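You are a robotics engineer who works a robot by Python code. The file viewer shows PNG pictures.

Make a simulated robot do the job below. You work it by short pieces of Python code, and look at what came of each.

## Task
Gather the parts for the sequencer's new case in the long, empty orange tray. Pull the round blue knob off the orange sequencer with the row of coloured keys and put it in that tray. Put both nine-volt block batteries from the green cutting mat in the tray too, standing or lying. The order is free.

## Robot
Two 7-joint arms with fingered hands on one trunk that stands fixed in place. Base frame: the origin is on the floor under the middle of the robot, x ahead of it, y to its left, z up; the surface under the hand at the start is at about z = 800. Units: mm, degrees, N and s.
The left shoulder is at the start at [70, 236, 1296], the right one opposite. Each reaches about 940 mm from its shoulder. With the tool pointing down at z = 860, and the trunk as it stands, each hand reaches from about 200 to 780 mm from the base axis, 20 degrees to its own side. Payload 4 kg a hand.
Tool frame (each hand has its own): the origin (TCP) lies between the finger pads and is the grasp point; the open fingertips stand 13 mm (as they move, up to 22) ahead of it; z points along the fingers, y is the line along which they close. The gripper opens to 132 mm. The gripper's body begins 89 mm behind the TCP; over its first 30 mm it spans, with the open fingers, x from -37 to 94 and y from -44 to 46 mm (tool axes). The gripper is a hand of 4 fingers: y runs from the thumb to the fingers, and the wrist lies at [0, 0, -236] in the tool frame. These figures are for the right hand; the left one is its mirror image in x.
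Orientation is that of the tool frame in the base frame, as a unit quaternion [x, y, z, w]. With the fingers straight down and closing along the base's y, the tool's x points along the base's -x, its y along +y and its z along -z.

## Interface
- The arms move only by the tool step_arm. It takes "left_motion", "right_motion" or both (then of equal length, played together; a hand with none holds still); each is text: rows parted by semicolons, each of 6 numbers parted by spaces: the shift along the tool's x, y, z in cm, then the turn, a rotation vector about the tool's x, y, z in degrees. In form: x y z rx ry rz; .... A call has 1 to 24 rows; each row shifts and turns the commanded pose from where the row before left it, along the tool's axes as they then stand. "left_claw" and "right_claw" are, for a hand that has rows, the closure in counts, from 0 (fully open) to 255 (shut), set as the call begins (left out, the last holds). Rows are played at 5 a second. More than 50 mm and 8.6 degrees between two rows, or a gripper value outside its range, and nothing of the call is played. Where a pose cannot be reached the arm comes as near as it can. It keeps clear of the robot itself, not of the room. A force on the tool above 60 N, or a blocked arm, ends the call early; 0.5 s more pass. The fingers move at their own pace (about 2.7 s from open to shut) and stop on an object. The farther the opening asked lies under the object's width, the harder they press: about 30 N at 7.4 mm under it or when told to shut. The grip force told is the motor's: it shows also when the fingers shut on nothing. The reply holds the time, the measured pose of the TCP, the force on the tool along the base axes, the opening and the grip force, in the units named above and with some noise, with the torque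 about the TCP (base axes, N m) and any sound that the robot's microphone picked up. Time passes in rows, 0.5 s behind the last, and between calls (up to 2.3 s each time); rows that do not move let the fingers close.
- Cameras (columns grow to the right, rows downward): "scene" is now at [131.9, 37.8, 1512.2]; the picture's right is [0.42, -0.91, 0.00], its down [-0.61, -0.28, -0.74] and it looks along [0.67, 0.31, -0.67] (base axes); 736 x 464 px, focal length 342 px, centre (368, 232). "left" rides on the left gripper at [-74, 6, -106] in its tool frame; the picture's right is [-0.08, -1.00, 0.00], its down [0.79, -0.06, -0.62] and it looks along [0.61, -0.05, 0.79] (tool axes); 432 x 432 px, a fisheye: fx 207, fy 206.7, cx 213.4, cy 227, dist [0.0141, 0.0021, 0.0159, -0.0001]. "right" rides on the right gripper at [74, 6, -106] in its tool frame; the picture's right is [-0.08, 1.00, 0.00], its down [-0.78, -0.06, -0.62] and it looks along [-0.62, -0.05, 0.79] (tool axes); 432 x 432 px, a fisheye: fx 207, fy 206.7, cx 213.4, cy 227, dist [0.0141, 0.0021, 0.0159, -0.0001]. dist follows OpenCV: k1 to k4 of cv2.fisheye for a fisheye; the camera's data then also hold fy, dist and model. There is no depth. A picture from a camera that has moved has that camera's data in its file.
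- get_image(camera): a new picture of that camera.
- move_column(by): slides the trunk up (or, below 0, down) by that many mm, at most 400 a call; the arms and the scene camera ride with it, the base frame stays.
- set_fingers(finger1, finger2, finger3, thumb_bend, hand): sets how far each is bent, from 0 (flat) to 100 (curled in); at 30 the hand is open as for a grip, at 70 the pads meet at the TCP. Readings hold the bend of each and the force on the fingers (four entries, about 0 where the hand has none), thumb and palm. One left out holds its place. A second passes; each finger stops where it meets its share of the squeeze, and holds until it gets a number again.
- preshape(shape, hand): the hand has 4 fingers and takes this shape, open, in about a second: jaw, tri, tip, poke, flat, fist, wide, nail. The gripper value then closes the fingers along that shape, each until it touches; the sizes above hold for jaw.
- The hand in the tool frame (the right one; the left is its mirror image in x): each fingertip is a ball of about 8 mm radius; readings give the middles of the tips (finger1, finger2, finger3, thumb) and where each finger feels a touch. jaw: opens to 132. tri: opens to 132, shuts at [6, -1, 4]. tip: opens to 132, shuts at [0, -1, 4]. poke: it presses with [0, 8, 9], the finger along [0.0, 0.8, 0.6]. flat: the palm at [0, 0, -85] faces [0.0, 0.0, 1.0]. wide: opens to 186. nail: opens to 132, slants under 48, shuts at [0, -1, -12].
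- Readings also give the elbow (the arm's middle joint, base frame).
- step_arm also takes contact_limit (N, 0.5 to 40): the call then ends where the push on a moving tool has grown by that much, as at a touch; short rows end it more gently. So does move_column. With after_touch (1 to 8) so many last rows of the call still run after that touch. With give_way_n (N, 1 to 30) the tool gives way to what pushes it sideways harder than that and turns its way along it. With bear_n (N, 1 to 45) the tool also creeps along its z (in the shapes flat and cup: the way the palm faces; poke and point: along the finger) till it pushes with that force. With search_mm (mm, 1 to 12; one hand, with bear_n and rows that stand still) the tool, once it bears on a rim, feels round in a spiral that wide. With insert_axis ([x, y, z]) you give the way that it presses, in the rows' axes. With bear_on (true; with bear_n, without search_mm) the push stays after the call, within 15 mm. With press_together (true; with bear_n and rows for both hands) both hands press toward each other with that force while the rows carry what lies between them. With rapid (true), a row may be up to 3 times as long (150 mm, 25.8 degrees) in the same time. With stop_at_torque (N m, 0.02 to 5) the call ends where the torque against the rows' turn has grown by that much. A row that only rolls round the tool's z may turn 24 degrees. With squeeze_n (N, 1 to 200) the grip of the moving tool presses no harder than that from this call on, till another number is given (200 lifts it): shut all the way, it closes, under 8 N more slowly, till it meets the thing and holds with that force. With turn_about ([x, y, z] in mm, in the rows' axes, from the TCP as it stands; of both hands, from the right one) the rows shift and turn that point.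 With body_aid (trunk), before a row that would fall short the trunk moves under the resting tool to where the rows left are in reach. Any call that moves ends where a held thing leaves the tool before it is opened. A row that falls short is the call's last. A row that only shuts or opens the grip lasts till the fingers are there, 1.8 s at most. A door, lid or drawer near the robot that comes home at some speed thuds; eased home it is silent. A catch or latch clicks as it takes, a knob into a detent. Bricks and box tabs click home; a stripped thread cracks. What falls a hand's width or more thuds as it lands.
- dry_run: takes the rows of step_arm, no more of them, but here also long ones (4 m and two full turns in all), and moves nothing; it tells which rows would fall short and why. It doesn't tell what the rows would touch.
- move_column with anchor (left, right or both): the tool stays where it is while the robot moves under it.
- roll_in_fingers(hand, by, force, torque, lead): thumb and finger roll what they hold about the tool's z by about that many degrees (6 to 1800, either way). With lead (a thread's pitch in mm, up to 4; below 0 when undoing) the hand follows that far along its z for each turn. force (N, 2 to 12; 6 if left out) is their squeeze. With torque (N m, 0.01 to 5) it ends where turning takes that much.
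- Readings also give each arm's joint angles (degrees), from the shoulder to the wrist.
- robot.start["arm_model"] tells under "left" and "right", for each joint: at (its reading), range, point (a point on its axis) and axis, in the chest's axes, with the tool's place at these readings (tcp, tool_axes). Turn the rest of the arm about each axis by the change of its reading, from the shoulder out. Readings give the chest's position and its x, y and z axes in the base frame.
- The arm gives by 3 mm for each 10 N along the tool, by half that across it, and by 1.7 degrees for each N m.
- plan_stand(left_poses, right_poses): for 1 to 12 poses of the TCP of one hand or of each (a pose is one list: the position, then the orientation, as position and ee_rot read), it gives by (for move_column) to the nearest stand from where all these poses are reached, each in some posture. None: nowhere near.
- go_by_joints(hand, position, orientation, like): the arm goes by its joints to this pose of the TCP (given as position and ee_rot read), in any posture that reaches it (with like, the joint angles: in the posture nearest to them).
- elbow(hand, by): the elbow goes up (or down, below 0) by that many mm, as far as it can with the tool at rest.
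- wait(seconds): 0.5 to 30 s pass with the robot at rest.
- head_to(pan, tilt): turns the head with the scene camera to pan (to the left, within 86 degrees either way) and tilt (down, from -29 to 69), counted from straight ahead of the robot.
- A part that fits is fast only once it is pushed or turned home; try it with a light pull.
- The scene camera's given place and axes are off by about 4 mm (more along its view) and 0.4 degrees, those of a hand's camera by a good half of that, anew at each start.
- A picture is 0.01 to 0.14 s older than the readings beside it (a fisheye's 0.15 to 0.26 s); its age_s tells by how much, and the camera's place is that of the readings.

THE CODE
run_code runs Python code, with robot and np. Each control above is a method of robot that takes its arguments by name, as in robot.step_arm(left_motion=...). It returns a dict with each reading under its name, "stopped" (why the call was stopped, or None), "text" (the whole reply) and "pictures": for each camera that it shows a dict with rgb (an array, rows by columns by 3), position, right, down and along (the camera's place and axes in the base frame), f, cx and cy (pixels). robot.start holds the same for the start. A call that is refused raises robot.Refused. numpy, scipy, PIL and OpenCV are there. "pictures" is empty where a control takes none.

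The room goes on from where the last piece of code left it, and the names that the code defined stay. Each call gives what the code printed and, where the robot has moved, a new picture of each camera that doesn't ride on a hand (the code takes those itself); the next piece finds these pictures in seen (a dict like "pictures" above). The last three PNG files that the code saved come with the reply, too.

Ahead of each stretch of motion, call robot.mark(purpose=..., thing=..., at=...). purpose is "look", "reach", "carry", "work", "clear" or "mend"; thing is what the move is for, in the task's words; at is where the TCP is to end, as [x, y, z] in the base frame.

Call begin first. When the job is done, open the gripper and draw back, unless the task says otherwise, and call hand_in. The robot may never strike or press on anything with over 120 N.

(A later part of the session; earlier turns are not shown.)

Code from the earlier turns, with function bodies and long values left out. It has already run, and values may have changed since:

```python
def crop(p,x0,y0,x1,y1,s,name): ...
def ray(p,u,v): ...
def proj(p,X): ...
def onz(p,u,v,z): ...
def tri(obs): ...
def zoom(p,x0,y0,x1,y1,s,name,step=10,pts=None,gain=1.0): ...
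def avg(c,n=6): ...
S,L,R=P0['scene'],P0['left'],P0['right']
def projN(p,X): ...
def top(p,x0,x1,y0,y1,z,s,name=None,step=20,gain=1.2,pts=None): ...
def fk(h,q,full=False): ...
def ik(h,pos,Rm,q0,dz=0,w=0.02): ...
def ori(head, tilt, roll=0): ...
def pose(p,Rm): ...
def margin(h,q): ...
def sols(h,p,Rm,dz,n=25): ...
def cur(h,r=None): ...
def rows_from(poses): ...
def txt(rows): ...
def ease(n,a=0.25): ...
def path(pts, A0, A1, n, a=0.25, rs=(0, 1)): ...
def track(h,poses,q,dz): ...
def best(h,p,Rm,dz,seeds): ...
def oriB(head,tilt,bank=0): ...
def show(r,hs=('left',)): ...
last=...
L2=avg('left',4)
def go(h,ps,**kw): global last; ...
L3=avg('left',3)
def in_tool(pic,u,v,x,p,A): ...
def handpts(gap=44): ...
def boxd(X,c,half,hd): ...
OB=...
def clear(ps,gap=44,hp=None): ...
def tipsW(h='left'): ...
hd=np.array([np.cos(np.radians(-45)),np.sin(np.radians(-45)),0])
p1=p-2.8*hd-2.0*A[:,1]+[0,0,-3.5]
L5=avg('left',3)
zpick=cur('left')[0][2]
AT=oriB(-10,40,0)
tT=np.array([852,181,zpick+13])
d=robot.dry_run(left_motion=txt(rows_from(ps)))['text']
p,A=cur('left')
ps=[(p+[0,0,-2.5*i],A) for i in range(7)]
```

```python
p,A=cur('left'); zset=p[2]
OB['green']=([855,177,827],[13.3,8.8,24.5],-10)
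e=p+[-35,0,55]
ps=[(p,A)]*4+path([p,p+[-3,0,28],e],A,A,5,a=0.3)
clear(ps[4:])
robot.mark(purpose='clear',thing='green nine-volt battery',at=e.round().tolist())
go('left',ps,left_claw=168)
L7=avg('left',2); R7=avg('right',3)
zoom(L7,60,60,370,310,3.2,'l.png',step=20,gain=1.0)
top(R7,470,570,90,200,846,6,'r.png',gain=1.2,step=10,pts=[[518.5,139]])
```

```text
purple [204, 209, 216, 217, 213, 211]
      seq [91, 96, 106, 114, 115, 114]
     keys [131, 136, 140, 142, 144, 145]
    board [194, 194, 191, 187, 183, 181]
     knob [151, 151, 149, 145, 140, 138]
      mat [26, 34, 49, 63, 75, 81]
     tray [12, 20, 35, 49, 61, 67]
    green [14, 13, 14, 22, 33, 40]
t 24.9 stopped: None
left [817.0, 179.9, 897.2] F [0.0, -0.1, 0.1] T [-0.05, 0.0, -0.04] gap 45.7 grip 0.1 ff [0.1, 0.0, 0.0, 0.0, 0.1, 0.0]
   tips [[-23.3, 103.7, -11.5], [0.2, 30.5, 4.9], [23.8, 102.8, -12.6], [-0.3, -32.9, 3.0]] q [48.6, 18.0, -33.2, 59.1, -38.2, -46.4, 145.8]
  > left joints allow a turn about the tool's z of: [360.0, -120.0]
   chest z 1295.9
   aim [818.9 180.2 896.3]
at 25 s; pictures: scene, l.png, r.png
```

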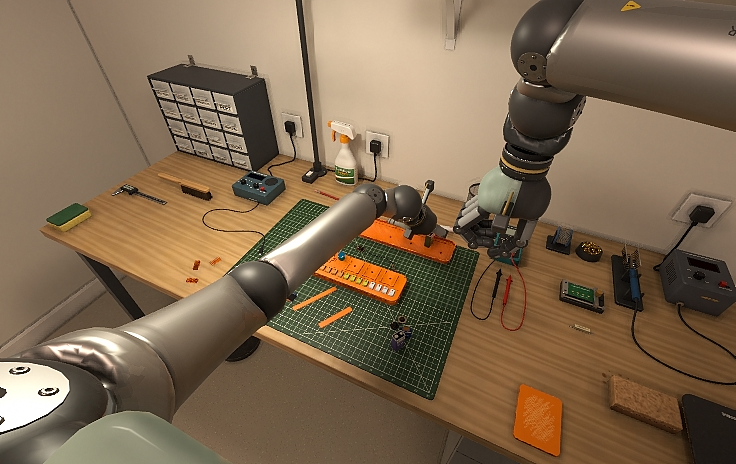

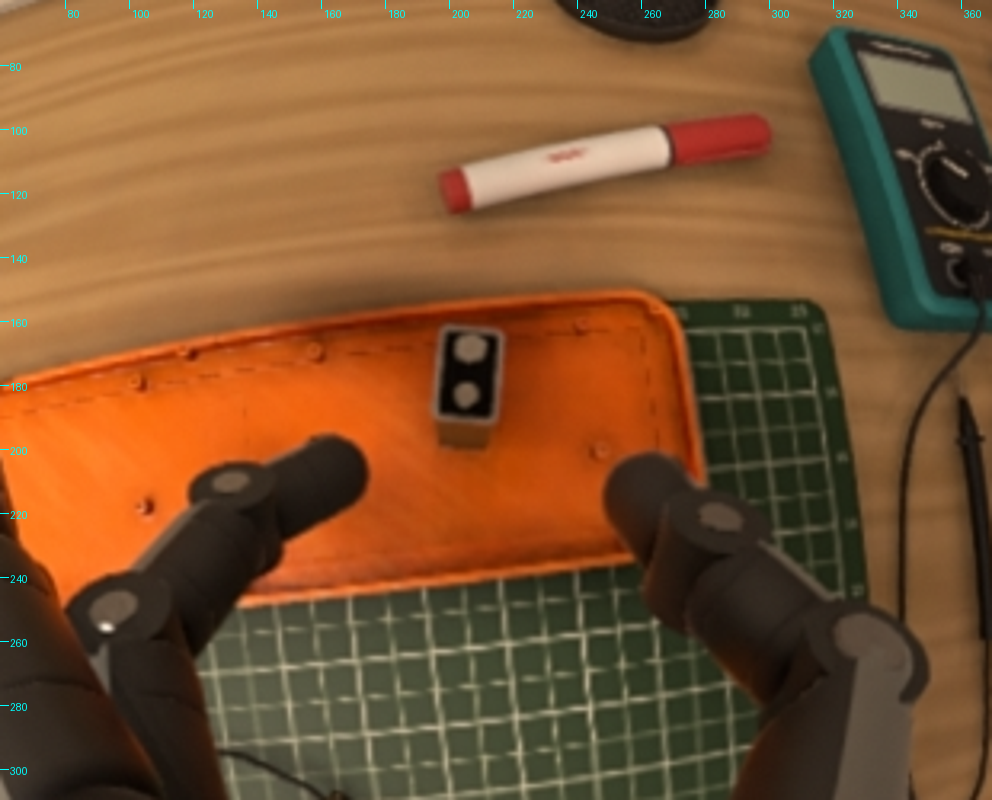

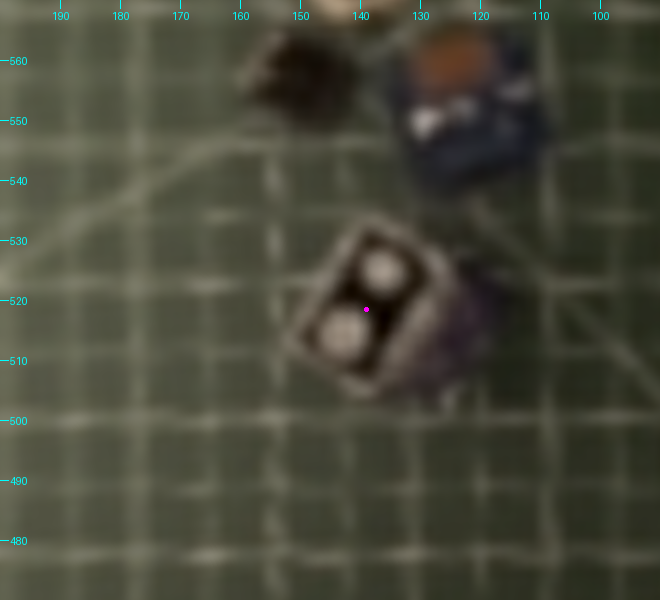

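```python
AP=oriB(-33,40,0)
tP=np.array([515.7,138.5,834.])-AP@np.array([0,-2,4.])
OB['purple']=([515.7,138.5,824],[13.3,8.8,24.5],-33)
p,A=cur('left')
ps=path([p,p+[-120,-10,20],tP+[-25,15,115],tP],A,AP,15,a=0.33,rs=(0,0.75))
clear(ps); print(np.array([q for q,_ in ps]).round().T)
d=robot.dry_run(left_motion=txt(rows_from(ps)))['text']; print(d)
if d.startswith('every row'):
    robot.mark(purpose='reach',thing='purple nine-volt battery',at=tP.round().tolist())
    go('left',ps)
    L8=avg('left',3)
    zoom(L8,130,130,310,290,6,'l.png',step=10,gain=1.3,pts=[[515.7,138.5,846]]+tipsW())
    print(tipsW())
```

```text
purple [211, 204, 195, 180, 164, 147, 134, 115, 93, 72, 53, 38, 24, 15, 13, 13]
      seq [113, 108, 102, 94, 85, 79, 80, 82, 83, 81, 77, 74, 71, 64, 52, 43]
     keys [145, 141, 136, 128, 117, 103, 90, 81, 77, 75, 75, 77, 77, 67, 56, 48]
    board [180, 176, 171, 165, 160, 157, 157, 161, 165, 172, 182, 192, 200, 203, 205, 205]
     knob [137, 132, 125, 117, 109, 103, 103, 107, 113, 124, 137, 151, 161, 164, 163, 162]
      mat [82, 83, 86, 89, 93, 97, 100, 102, 103, 101, 95, 83, 66, 47, 32, 22]
     tray [68, 70, 74, 81, 94, 113, 135, 154, 173, 193, 211, 227, 235, 234, 230, 227]
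    green [41, 46, 56, 71, 92, 118, 146, 169, 189, 210, 231, 250, 261, 263, 261, 258]
[[817. 807. 792. 772. 748. 719. 687. 656. 624. 593. 562. 535. 519. 513.
  513. 515.]
 [180. 179. 178. 176. 174. 172. 169. 167. 164. 161. 157. 153. 149. 145.
  143. 142.]
 [897. 899. 901. 904. 908. 912. 915. 918. 918. 916. 910. 898. 881. 862.
  847. 837.]]
every row is in reach
left fingertips at the last pose, as now bent (base frame): [[579.0, 224.0, 861.0], [534.0, 167.0, 833.0], [550.0, 243.0, 832.0], [499.0, 115.0, 835.0]]
t 28.3 stopped: None
left [513.2, 144.7, 835.7] F [0.0, 0.3, 0.2] T [0.0, -0.02, 0.01] gap 45.7 grip 0.0 ff [0.1, 0.0, 0.1, 0.1, 0.1, 0.0]
   tips [[-23.3, 103.7, -11.5], [0.2, 30.5, 4.9], [23.8, 102.8, -12.6], [-0.3, -32.9, 3.0]] q [1.3, 33.5, -18.5, 115.7, -48.8, -46.6, 143.6]
  > left joints allow a turn about the tool's z of: [340.0, -60.0]
   chest z 1296.2
   aim [514.6 141.6 837.1]
[array([578.3, 226.1, 859.5]), array([532.3, 168.7, 831.8]), array([546.8, 245.4, 830.2]), array([497.2, 115.9, 833.6])]
at 28 s; pictures: scene, l.png
```

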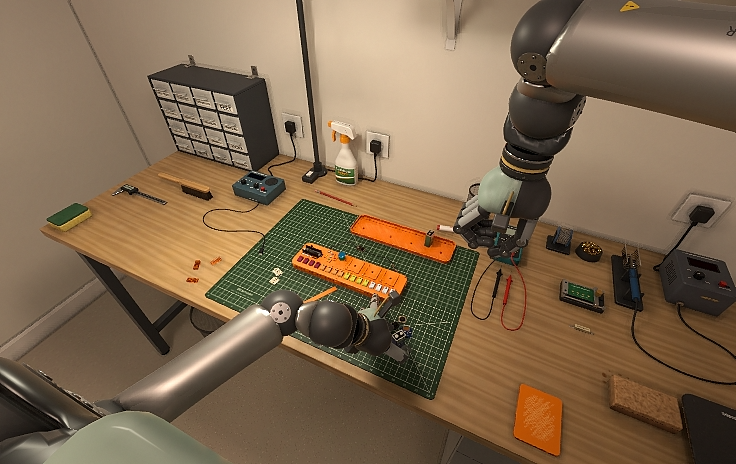

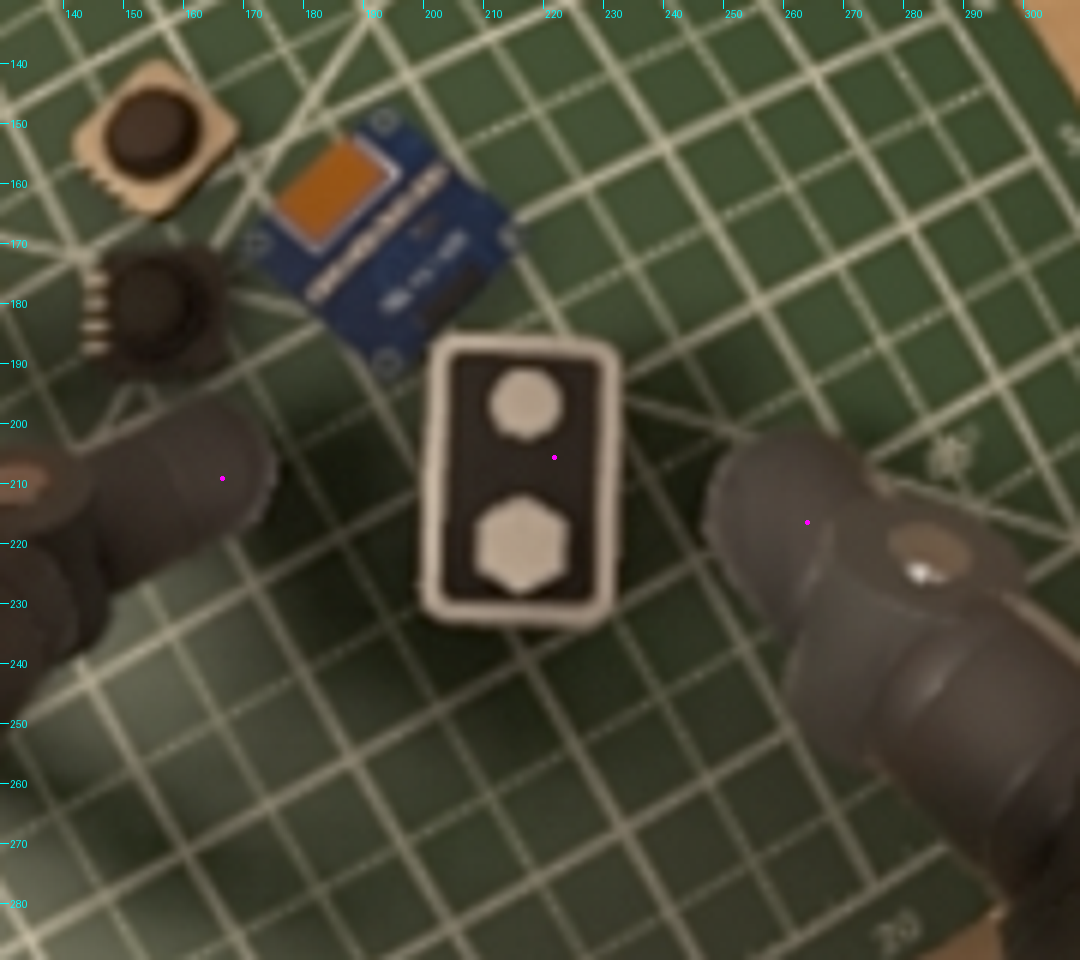

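```python
p,A=cur('left')
go('left',[(p,A)]*6,left_claw=255,squeeze_n=20)
ff=last['left_finger forces']
if ff[1]>2 and ff[4]>2 and last['left_finger_gap']>8:
    zpick=cur('left')[0][2]
    del OB['purple']
    AT=oriB(-8,40,0)
    p,A=cur('left')
    tT=np.array([853,262,zpick+14])
    ps=path([p,p+[0,0,115],tT+[-10,0,120],tT],A,AT,17,a=0.3,rs=(0.08,0.85))
    clear(ps,17)
    d=robot.dry_run(left_motion=txt(rows_from(ps)))['text']; print(d)
    if d.startswith('every row'):
        robot.mark(purpose='carry',thing='purple nine-volt battery',at=[853,262,round(zpick+3)])
        go('left',ps)
        L9=avg('left',3)
        zoom(L9,60,80,370,330,3.6,'l.png',step=20,gain=1.0,pts=tipsW())
```

```text
t 31.0 stopped: None
left [515.0, 144.0, 836.4] F [-1.0, 0.4, -0.3] T [0.01, 0.0, -0.01] gap 15.1 grip 19.6 ff [0.1, 17.2, 0.1, 0.0, 17.2, 0.1]
   tips [[-23.0, 87.8, -0.1], [0.4, 11.2, 4.3], [22.0, 85.2, 0.6], [0.5, -17.1, 3.5]] q [1.4, 33.5, -18.6, 115.7, -48.8, -46.7, 143.7]
  > left_touch: [-, [0.2, 5.9, 4.3], -, [0.8, -10.8, 2.4]]
  > left joints allow a turn about the tool's z of: [340.0, -60.0]
   chest z 1296.2
   aim [513.2 144.7 835.7]
      seq [42, 51, 58, 61, 66, 74, 84, 91, 95, 97, 99, 104, 111, 116, 119, 114, 104, 96]
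     keys [48, 54, 62, 67, 68, 71, 78, 85, 94, 104, 119, 134, 146, 148, 147, 144, 138, 134]
    board [203, 202, 199, 192, 182, 170, 157, 147, 140, 132, 127, 127, 130, 135, 139, 142, 142, 141]
     knob [159, 160, 158, 151, 140, 126, 111, 100, 94, 90, 90, 96, 105, 112, 117, 117, 112, 107]
      mat [21, 32, 47, 63, 79, 93, 104, 111, 115, 117, 116, 111, 103, 91, 76, 60, 46, 35]
     tray [226, 228, 227, 223, 216, 204, 190, 176, 162, 145, 126, 108, 92, 77, 62, 46, 32, 21]
    green [259, 258, 255, 249, 240, 227, 213, 199, 179, 154, 131, 107, 82, 64, 52, 45, 37, 31]
every row is in reach
left fingertips at the last pose, as now bent (base frame): [[883.0, 343.0, 867.0], [858.0, 270.0, 849.0], [849.0, 346.0, 837.0], [853.0, 242.0, 850.0]]
t 35.6 stopped: None
left [853.1, 256.9, 851.3] F [0.5, -0.4, -1.1] T [0.02, 0.0, -0.03] gap 15.0 grip 20.6 ff [0.1, 16.9, 0.1, 0.0, 16.8, 0.0]
   tips [[-23.5, 78.9, 2.8], [0.4, 11.2, 4.3], [23.3, 78.6, 3.2], [0.5, -17.1, 3.5]] q [53.4, 15.8, -29.3, 36.4, -30.5, -34.2, 129.4]
  > left_touch: [-, [0.3, 6.6, 3.5], -, [0.5, -11.4, 3.1]]
  > left joints allow a turn about the tool's z of: [360.0, -240.0]
   chest z 1295.7
   aim [853.  262.  850.4]
at 36 s; pictures: scene, l.png
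```

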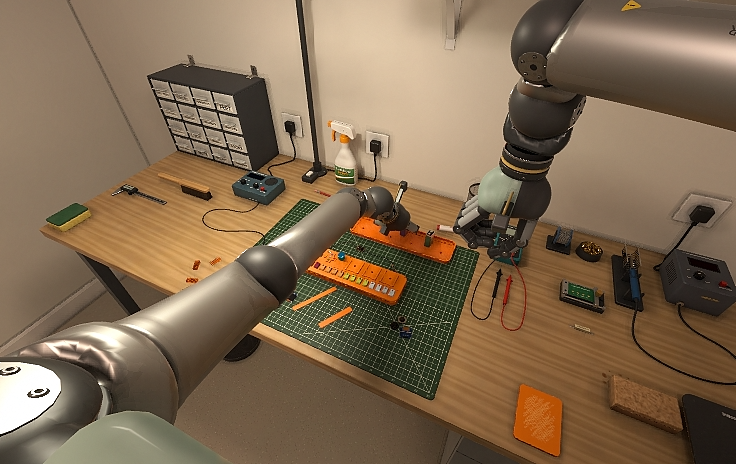

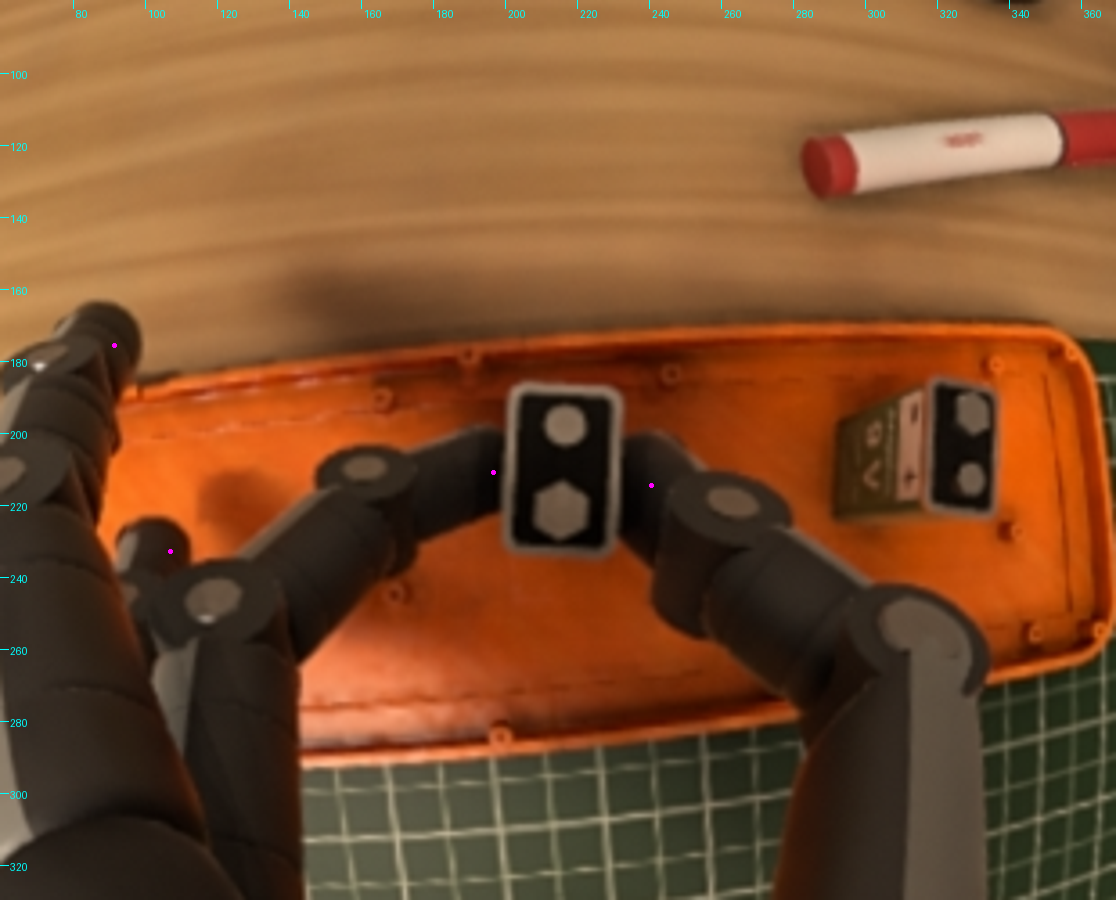

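```python
p,A=cur('left')
ps=[(p+[0,0,-dz],A) for dz in [0,4,7,9.5,12,14.5,17,19.5]]
go('left',ps,contact_limit=2.5)
if last['stopped'] and abs(cur('left')[0][2]-zpick-3)<3.5:
    p,A=cur('left')
    OB['purple']=([855,255,827],[13.3,8.8,24.5],-8)
    e=p+[-35,8,55]
    ps=[(p,A)]*4+path([p,p+[-3,0,32],e],A,A,5,a=0.3)
    clear(ps[4:])
    robot.mark(purpose='clear',thing='purple nine-volt battery',at=e.round().tolist())
    go('left',ps,left_claw=175)
    L10=avg('left',3); R10=avg('right',3)
    zoom(L10,0,0,432,432,2.4,'l.png',step=20,gain=1.0)
    top(R10,590,730,160,520,820,3.5,'r.png',gain=1.0,step=10)
```

```text
t 37.4 stopped: stopped in row 6 (left hand): the force on the tool changed by as much as was asked; the commanded pose now lies on the row's line, as far along as the tool got
left [853.5, 258.1, 839.6] F [0.7, -0.9, -0.4] T [0.02, 0.0, -0.02] gap 15.0 grip 19.6 ff [0.0, 17.2, 0.0, 0.1, 17.2, 0.0]
   tips [[-23.5, 78.9, 2.8], [0.4, 11.2, 4.3], [23.3, 78.6, 3.2], [0.4, -16.7, 1.4]] q [53.7, 15.0, -29.4, 33.5, -29.1, -32.3, 127.7]
  > left_touch: [-, [-0.4, 6.8, 4.2], -, [0.2, -11.1, 2.2]]
  > left joints allow a turn about the tool's z of: [360.0, -230.0]
  > stopped in row 6 (left hand): the force on the tool changed by as much as was asked; the commanded pose now lies on the row's line, as far along as the tool got
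   chest z 1295.7
   aim [853.1 256.9 831.8]
      seq [87, 93, 104, 112, 112, 111]
     keys [127, 131, 136, 139, 141, 141]
    board [142, 142, 140, 135, 128, 124]
     knob [103, 107, 112, 112, 108, 106]
      mat [25, 33, 49, 63, 75, 80]
     tray [11, 19, 35, 49, 61, 66]
    green [16, 19, 28, 38, 50, 57]
   purple [14, 14, 15, 23, 34, 41]
t 41.3 stopped: None
left [819.0, 267.4, 895.2] F [-0.4, 0.2, 0.0] T [-0.03, 0.01, -0.02] gap 40.4 grip 0.1 ff [0.0, 0.1, 0.0, 0.1, 0.0, 0.0]
   tips [[-23.1, 102.1, -12.1], [0.1, 28.9, 5.4], [23.5, 100.7, -9.8], [0.2, -31.1, 4.2]] q [45.8, 21.8, -23.2, 58.0, -40.0, -44.8, 137.7]
  > left joints allow a turn about the tool's z of: [360.0, -150.0]
   chest z 1295.7
   aim [818.5 266.1 894.6]
at 41 s; pictures: scene, l.png, r.png
```

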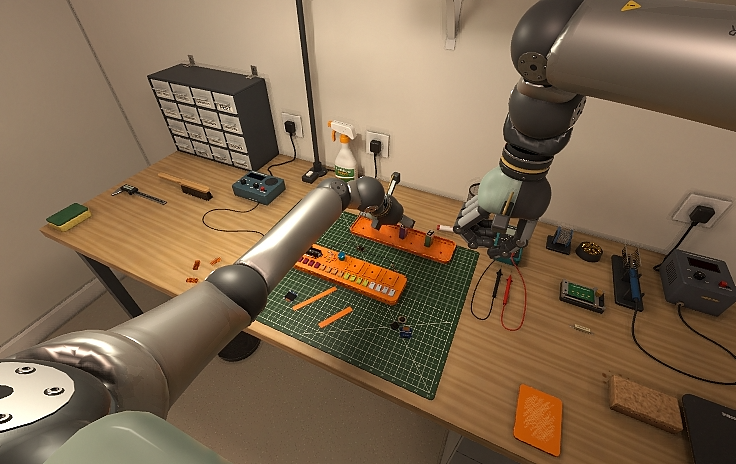

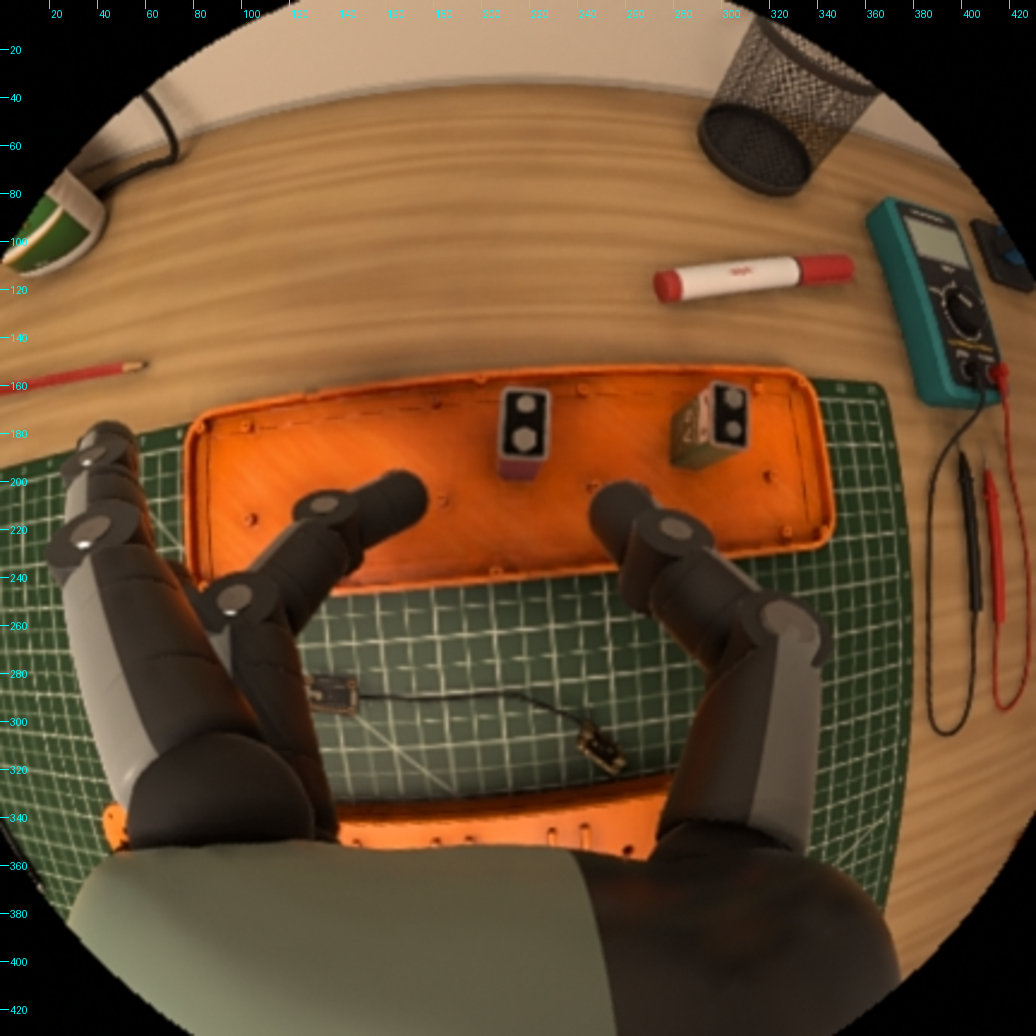

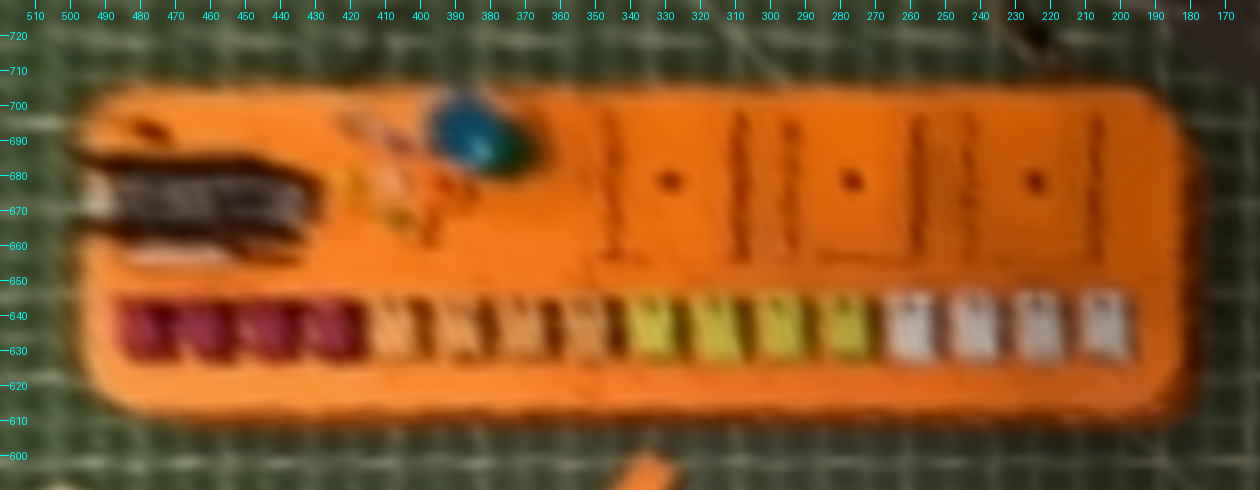

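```python
zoom(L3,0,225,70,335,9,'l.png',step=10,gain=1.1)
zoom(L3,45,90,175,230,7,'b.png',step=10,gain=0.8)
zoom(L2,55,180,110,235,14,'r.png',step=10,gain=1.1)
print(tri([(L2,77.6,200.5),(R10,363.25,182.5),(S,341.6,254.3)]))
print(tri([(L2,77.6,200.5),(R10,363.25,182.5)]))
```

```text
(array([684. , 371.5, 839.2]), [array([ 0.1, -1.3]), array([1. , 1.2]), array([-0.3,  1.6])])
(array([686. , 375.1, 831.9]), [array([1. , 0.4]), array([0.3, 0.6])])
at 41 s; pictures: l.png, b.png, r.png
```

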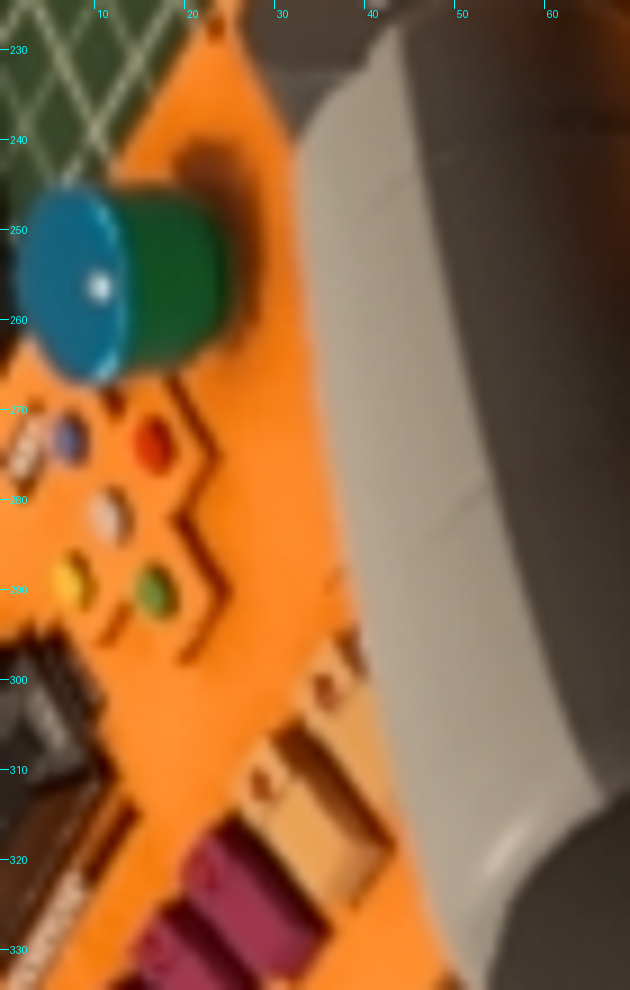

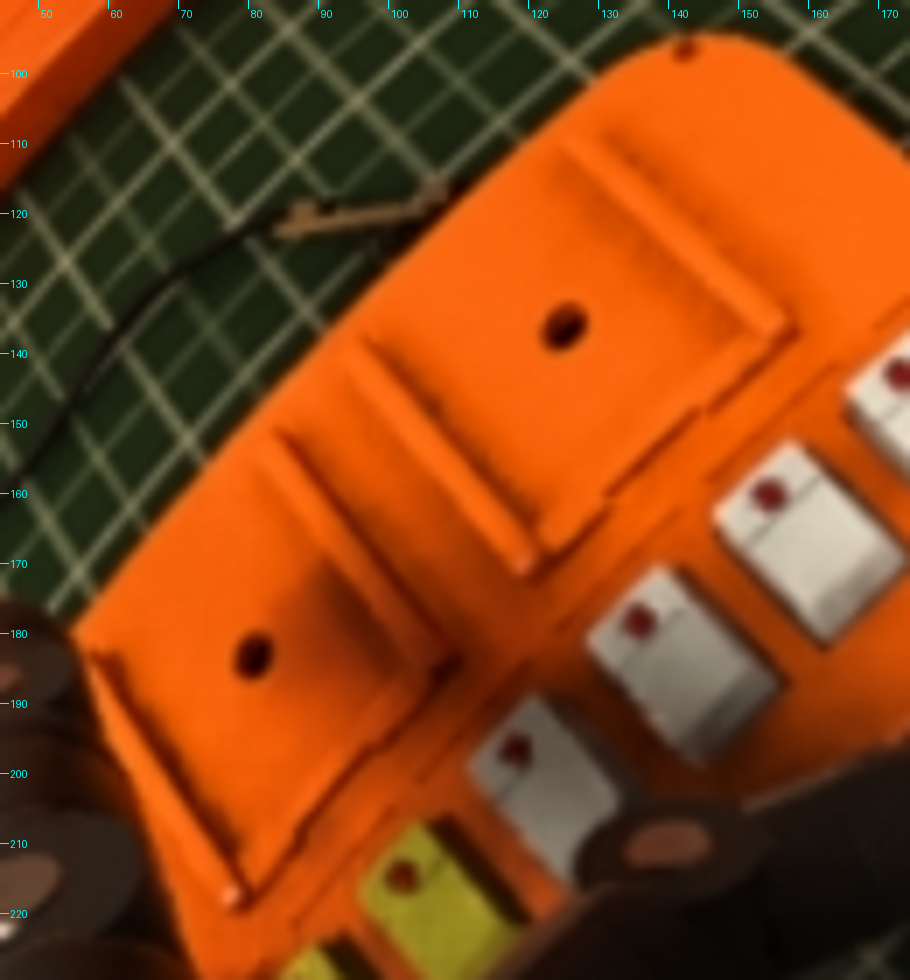

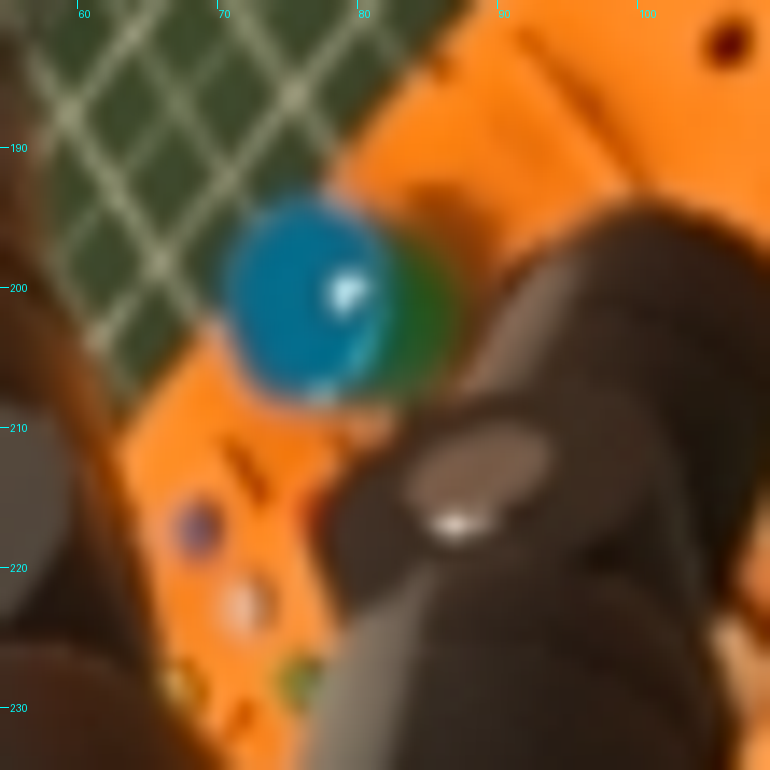

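```python
print(tri([(L2,76.2,200.8),(L3,8.0,256),(R10,363.25,182.5),(S,341.6,254.3)]))
print(tri([(L2,76.2,200.8),(L3,8.0,256)]))
for z in (832,835,838): print(z,onz(L2,76.2,200.8,z),onz(L3,8,256,z),onz(R10,363.25,182.5,z),np.linalg.norm(onz(L3,8,245,z)-onz(L3,9.5,267.2,z)))
print('holes',tri([(L3,125.1,136.2),(R10,310.1,177)]))
AK=oriB(-50,25,4); AH=ori(55,45,180)
for dz in (-140,-170,-200):
    print(dz)
    for n,p,A in [('now',cur('left')[0],cur('left')[1]),('preknob',[672,388,890],AK),('knob',[684,374,835],AK),('tray',[842,350,816],oriB(-5,25,6)),('tray',[842,350,816],oriB(-5,29,6))]:
        print('  ',n,best('left',np.array(p,float),A,dz,[np.array([62,20,-25,45,-45,-45,130.]),np.array([75,55,-80,70,-60,10,150.])]))
    print('   hold',best('right',np.array([674,300,831.]),AH,dz,[np.array([66,-18,-62,40,-40,-25,150.])]))
def rightpts():
    ch=[([[0,1,4],[0,-16,-10],[0,-48,-40],[0,-35,-88]],11)]
    for x in (-23,0,23): ch.append(([[x,11,-33],[x,30,-32],[x,57,-48],[x,32,-88]],10))
    out=[]
    for c,rad in ch:
        c=np.array(c,float)
        for i in range(3):
            for t in np.linspace(0,1,5): out.append(np.r_[c[i]*(1-t)+c[i+1]*t, 8+(rad-8)*min(1,i+t)])
    for x in np.linspace(-27,27,4):
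        for y in np.linspace(-35,36,5):
            for z in (-99,-130): out.append([x,y,z,10])
    out.append([78,6,-108,20]); out.append([0,0,-180,42]); out.append([0,0,-236,50])
    return np.array(out)
HR=rightpts()
def mutual(pl,pr,gap=40):
    HL=handpts(gap); o=[]
    for (p,A),(q,B) in zip(pl,pr):
        a=p+HL[:,:3]@A.T; b=q+HR[:,:3]@B.T
        o.append(int(np.min(np.linalg.norm(a[:,None]-b[None],axis=2)-HL[:,3][:,None]-HR[:,3][None])))
    return o
print(mutual([(np.array([684,374,z]),AK) for z in (835,860,890)],[(np.array([674,300,831.]),AH)]*3))
clear([(np.array([674,300,831.]),AH)],hp=HR)
clear([(np.array([684,374,834.]),AK)],40)
```

```text
(array([680.8, 369.8, 844.7]), [array([ 0.9, -1.6]), array([ 1.7, -2.2]), array([2. , 1.1]), array([-0.4,  1.1])])
(array([679.5, 371.4, 846.3]), [array([-0.1, -0.2]), array([0.2, 0.2])])
832 [689.2 378.  832. ] [693. 389. 832.] [684.4 373.7 832. ] 21.719709263302484
835 [687.1 376.7 835. ] [690.2 385.3 835. ] [682.9 371.  835. ] 21.233447115616585
838 [685.  375.3 838. ] [687.5 381.6 838. ] [681.4 368.3 838. ] 20.747184967930757
holes (array([678.4, 224.8, 820.7]), [array([1.4, 0.5]), array([0.3, 0.5])])
-140
   now [(0, 25, [54, 17, -7, 63, -59, -62, 142]), (0, 21, [56, 22, -16, 62, -62, -55, 151])]
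   preknob [(2, 1, [47, 1, 34, 82, 0, -114, 12]), (0, 20, [101, 56, -105, 74, -62, 17, 152])]
   knob [(0, 7, [45, -2, 39, 78, -13, -108, 21]), (0, 23, [90, 53, -96, 70, -60, 12, 149])]
   tray [(0, 25, [67, 15, -10, 27, -33, -63, 111]), (0, 22, [68, 15, -13, 24, -36, -61, 115])]
   tray [(0, 28, [66, 19, -22, 30, -45, -53, 129]), (0, 24, [71, 20, -34, 26, -50, -45, 138])]
   hold [(0, 7, [66, -16, -63, 42, -42, -27, 149])]
-170
   now [(0, 24, [55, 13, 2, 64, -60, -70, 137]), (0, 18, [59, 20, -13, 61, -66, -58, 153])]
   preknob [(13, 1, [48, 1, 33, 85, 0, -114, 13]), (0, 19, [107, 55, -110, 74, -63, 20, 153])]
   knob [(0, 4, [46, 0, 31, 80, 4, -111, 10]), (0, 21, [95, 54, -100, 71, -62, 14, 151])]
   tray [(0, 25, [70, 16, -12, 27, -40, -64, 117]), (0, 23, [71, 16, -14, 25, -42, -62, 120])]
   tray [(0, 31, [67, 19, -19, 33, -48, -57, 130]), (0, 24, [74, 21, -36, 26, -55, -44, 143])]
   hold [(0, 7, [68, -16, -59, 44, -46, -30, 150])]
-200
   now [(0, 23, [57, 9, 7, 64, -61, -76, 134]), (0, 13, [62, 19, -12, 60, -71, -61, 156])]
   preknob [(0, 17, [113, 54, -114, 74, -64, 23, 155]), (0, 17, [113, 54, -114, 74, -64, 23, 155])]
   knob [(0, 1, [48, 1, 31, 81, 3, -114, 12]), (0, 20, [101, 53, -104, 72, -63, 17, 152])]
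   tray [(0, 25, [72, 16, -12, 27, -44, -66, 121]), (0, 22, [74, 17, -16, 24, -47, -63, 125])]
   tray [(0, 31, [70, 20, -19, 33, -52, -59, 133]), (0, 25, [76, 21, -35, 27, -58, -46, 145])]
   hold [(0, 6, [69, -17, -55, 45, -49, -33, 150])]
[23, 31, 45]
      seq [0]
     keys [4]
    board [110]
     knob [49]
      mat [19]
     tray [108]
    green [140]
   purple [123]
      seq [0]
     keys [2]
    board [18]
     knob [6]
      mat [19]
     tray [52]
    green [227]
   purple [168]
at 41 s; pictures: none, as the robot has not moved
```

```python
OB['knob']=([682,370,832],[10,10,12],0)
pl,Al=cur('left'); pr,Ar=cur('right')
preK=np.array([682,370,838.])-AK[:,2]*52
n=20
psl=path([pl,pl+[-60,25,15],preK+[0,0,20],preK],Al,AK,13,a=0.35); psl+= [psl[-1]]*(n-13)
preH=np.array([640,250,1050.])
psr=path([pr,pr+[10,90,0],preH],Ar,AH,n,a=0.15)
print(preK); clear(psl[:14],40); print(mutual(psl,psr))
rl,rr=rows_from(psl),rows_from(psr); print(np.linalg.norm(rl[:,3:],axis=1).max(),np.linalg.norm(rr[:,3:],axis=1).max())
d=robot.dry_run(left_motion=txt(rl),right_motion=txt(rr))['text']; print(d)
def go2(psl,psr,**kw):
    global last
    last=robot.step_arm(left_motion=txt(rows_from(psl)),right_motion=txt(rows_from(psr)),**kw); show(last,('left','right')); print('aims',psl[-1][0],psr[-1][0])
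if d.startswith('every row'):
    robot.mark(purpose='reach',thing='round blue knob',at=preK.round().tolist())
    go2(psl,psr)
    L11=avg('left',4); R11=avg('right',3)
    zoom(L11,100,90,330,290,5,'l.png',step=10,gain=1.0,pts=[[682,370,843]])
    zoom(R11,0,0,432,432,2.4,'r.png',step=20,gain=1.0,pts=[[676,302,820]])
```

```text
[665.4 384.7 885. ]
      seq [112, 111, 108, 101, 92, 82, 74, 69, 68, 66, 63, 59, 55, 50]
     keys [142, 140, 137, 135, 127, 114, 101, 89, 77, 67, 59, 54, 49, 44]
    board [124, 121, 116, 110, 103, 96, 89, 84, 79, 71, 60, 52, 45, 39]
     knob [106, 104, 102, 99, 96, 93, 82, 70, 59, 51, 44, 41, 39, 35]
      mat [80, 82, 85, 87, 88, 89, 89, 89, 88, 86, 83, 79, 75, 70]
     tray [66, 68, 71, 74, 78, 84, 91, 98, 104, 110, 112, 112, 111, 106]
    green [59, 65, 74, 87, 104, 125, 147, 169, 191, 213, 232, 246, 255, 257]
   purple [40, 44, 51, 62, 77, 95, 113, 130, 148, 165, 179, 190, 196, 195]
[193, 191, 189, 187, 187, 186, 188, 193, 201, 210, 211, 203, 192, 179, 164, 150, 135, 120, 108, 99, 93]
4.540975148947563 7.296715485231903
every row is in reach
left fingertips at the last pose, as now bent (base frame): [[751.0, 437.0, 913.0], [688.0, 401.0, 883.0], [725.0, 468.0, 892.0], [642.0, 363.0, 879.0]]
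right fingertips at the last pose, as now bent (base frame): [[644.0, 237.0, 1091.0], [634.0, 224.0, 1075.0], [625.0, 210.0, 1058.0], [640.0, 251.0, 1048.0]]
t 46.3 stopped: None
left [665.4, 383.9, 885.5] F [-0.2, -0.1, -0.2] T [0.02, -0.01, -0.01] gap 40.4 grip 0.1 ff [0.0, 0.0, 0.0, 0.0, 0.1, 0.1]
   tips [[-23.1, 102.1, -12.1], [0.1, 28.9, 5.4], [23.5, 100.7, -9.8], [0.2, -31.1, 4.2]] q [48.3, 44.7, -31.2, 62.3, -77.6, -20.6, 124.2]
right [639.5, 248.5, 1049.0] F [0.0, -0.3, 0.5] T [0.0, 0.02, 0.01] gap 0.0 grip 0.1 ff [0.0, 0.0, 0.0, 0.0, 0.1, 0.1]
   tips [[22.7, 11.2, -33.6], [0.6, 10.7, -32.6], [-23.3, 11.7, -33.2], [-0.8, 0.3, 3.8]] q [72.0, -2.6, -65.9, 70.8, -56.9, -30.5, 173.5]
  > left joints allow a turn about the tool's z of: [320.0, -50.0]
  > right joints allow a turn about the tool's z of: [30.0, -360.0]
   chest z 1295.3
aims [665.4 384.7 885. ] [ 640.  250. 1050.]
at 46 s; pictures: scene, l.png, r.png
```

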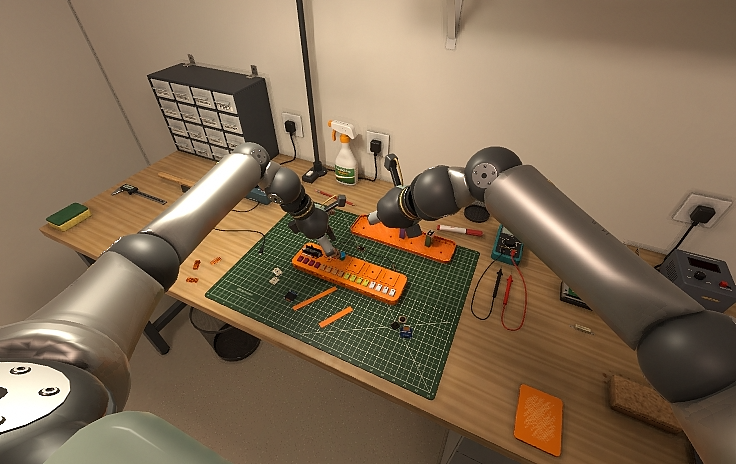

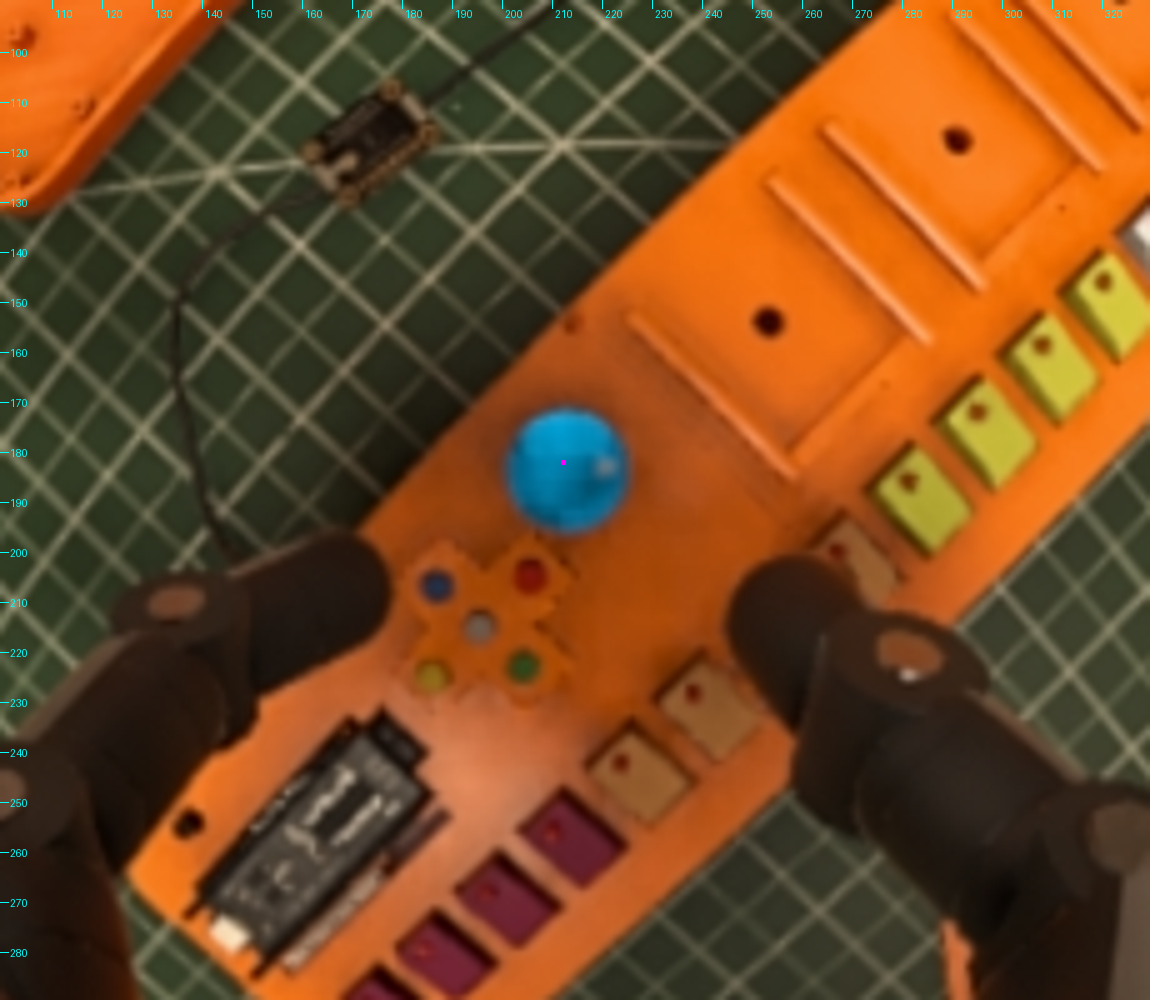

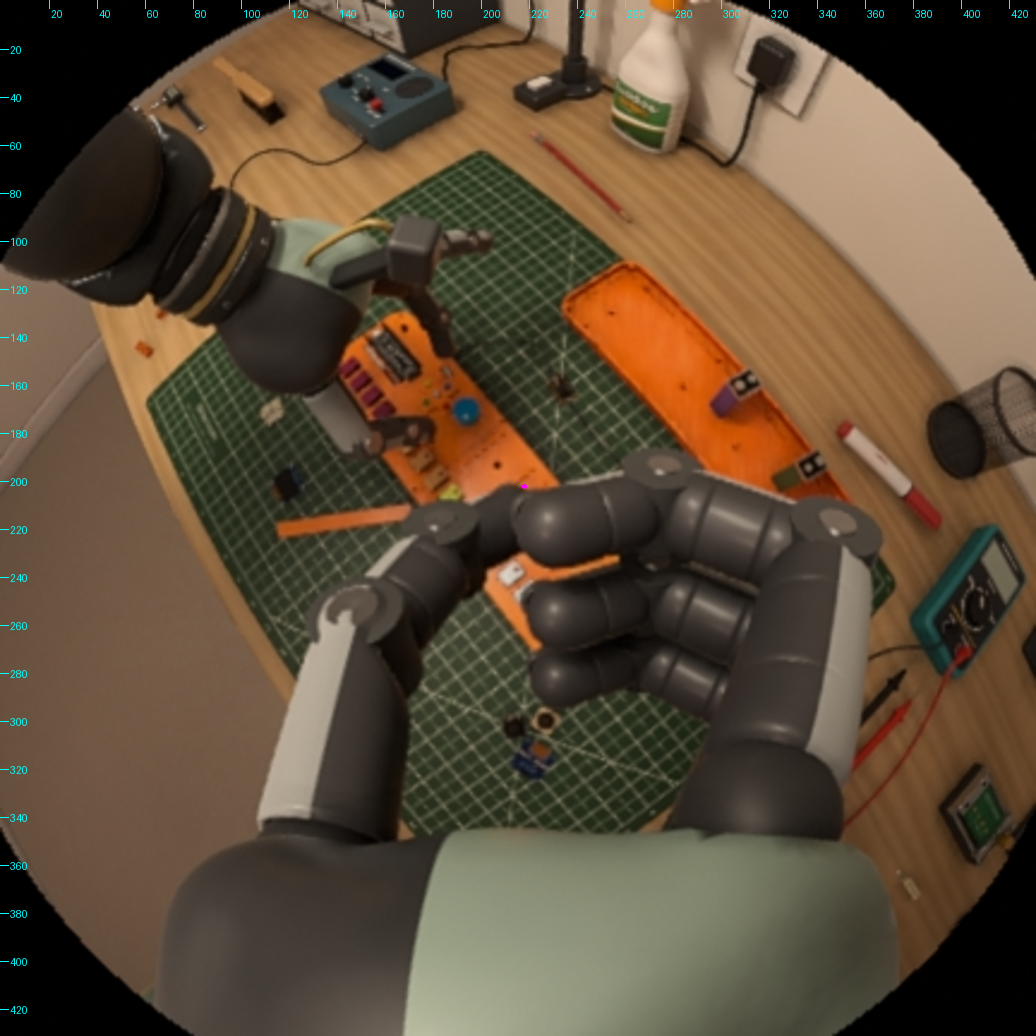

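```python
print('knob',tri([(L11,213.1,183.5),(L2,76.2,200.8),(L3,8.0,256)]),tri([(L11,213.1,183.5),(R10,363.25,182.5)]),tri([(L11,213.1,183.5),(S,341.6,254.3)]))
print('hole3',tri([(L11,253.2,153.9),(L2,106.5,183.2),(R10,347,177.2)]),'hole2',tri([(L11,290.9,117.5),(L3,80.7,183.2)]))
robot.mark(purpose='reach',thing='orange sequencer, to hold it down',at=[640,249,899])
last=robot.move_column(by=-150,anchor='left'); show(last,('left','right'))
L12=avg('left',4); R12=avg('right',4)
zoom(L12,100,60,360,290,4.5,'l.png',step=10,gain=1.0,pts=[[682,370,843]]+[tipsW('right')[3]])
zoom(R12,80,60,340,280,4.5,'r.png',step=10,gain=1.0,pts=[[676,302,820]]+tipsW('right'))
```

```text
knob (array([679.8, 371. , 846.3]), [array([-0. ,  1.3]), array([-0. , -0.6]), array([ 0.2, -0.3])]) (array([681.4, 370.3, 836.4]), [array([-0.3, -1. ]), array([ 0.2, -0.3])]) (array([680.9, 369.4, 849.1]), [array([ 0.3, -1.1]), array([-0.3,  0. ])])
hole3 (array([674.9, 327. , 823.6]), [array([-1.4,  0.2]), array([ 1.6, -1.2]), array([ 0.8, -0. ])]) hole2 (array([674.1, 276.4, 829.2]), [array([-0. ,  0.7]), array([-0.1, -0.8])])
t 49.3 stopped: None
left [665.7, 384.2, 886.1] F [0.5, 0.1, 0.6] T [0.01, 0.02, 0.02] gap 40.4 grip 0.0 ff [0.0, 0.1, 0.0, 0.0, 0.1, 0.0]
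   tips [[-23.1, 102.1, -12.1], [0.1, 28.9, 5.4], [23.5, 100.7, -9.8], [0.2, -31.1, 4.2]] q [74.5, 54.3, -56.5, 71.7, -84.1, -4.0, 142.5]
right [639.8, 249.0, 900.6] F [0.3, 0.3, -0.2] T [0.02, 0.03, 0.05] gap 0.0 grip 0.1 ff [0.0, 0.0, 0.0, 0.0, 0.0, 0.0]
   tips [[22.7, 11.2, -33.6], [0.6, 10.7, -32.6], [-23.3, 11.7, -33.2], [-0.8, 0.3, 3.8]] q [71.5, -2.7, -65.1, 70.5, -57.1, -30.9, 172.8]
   chest z 1146.3
at 49 s; pictures: scene, l.png, r.png
```

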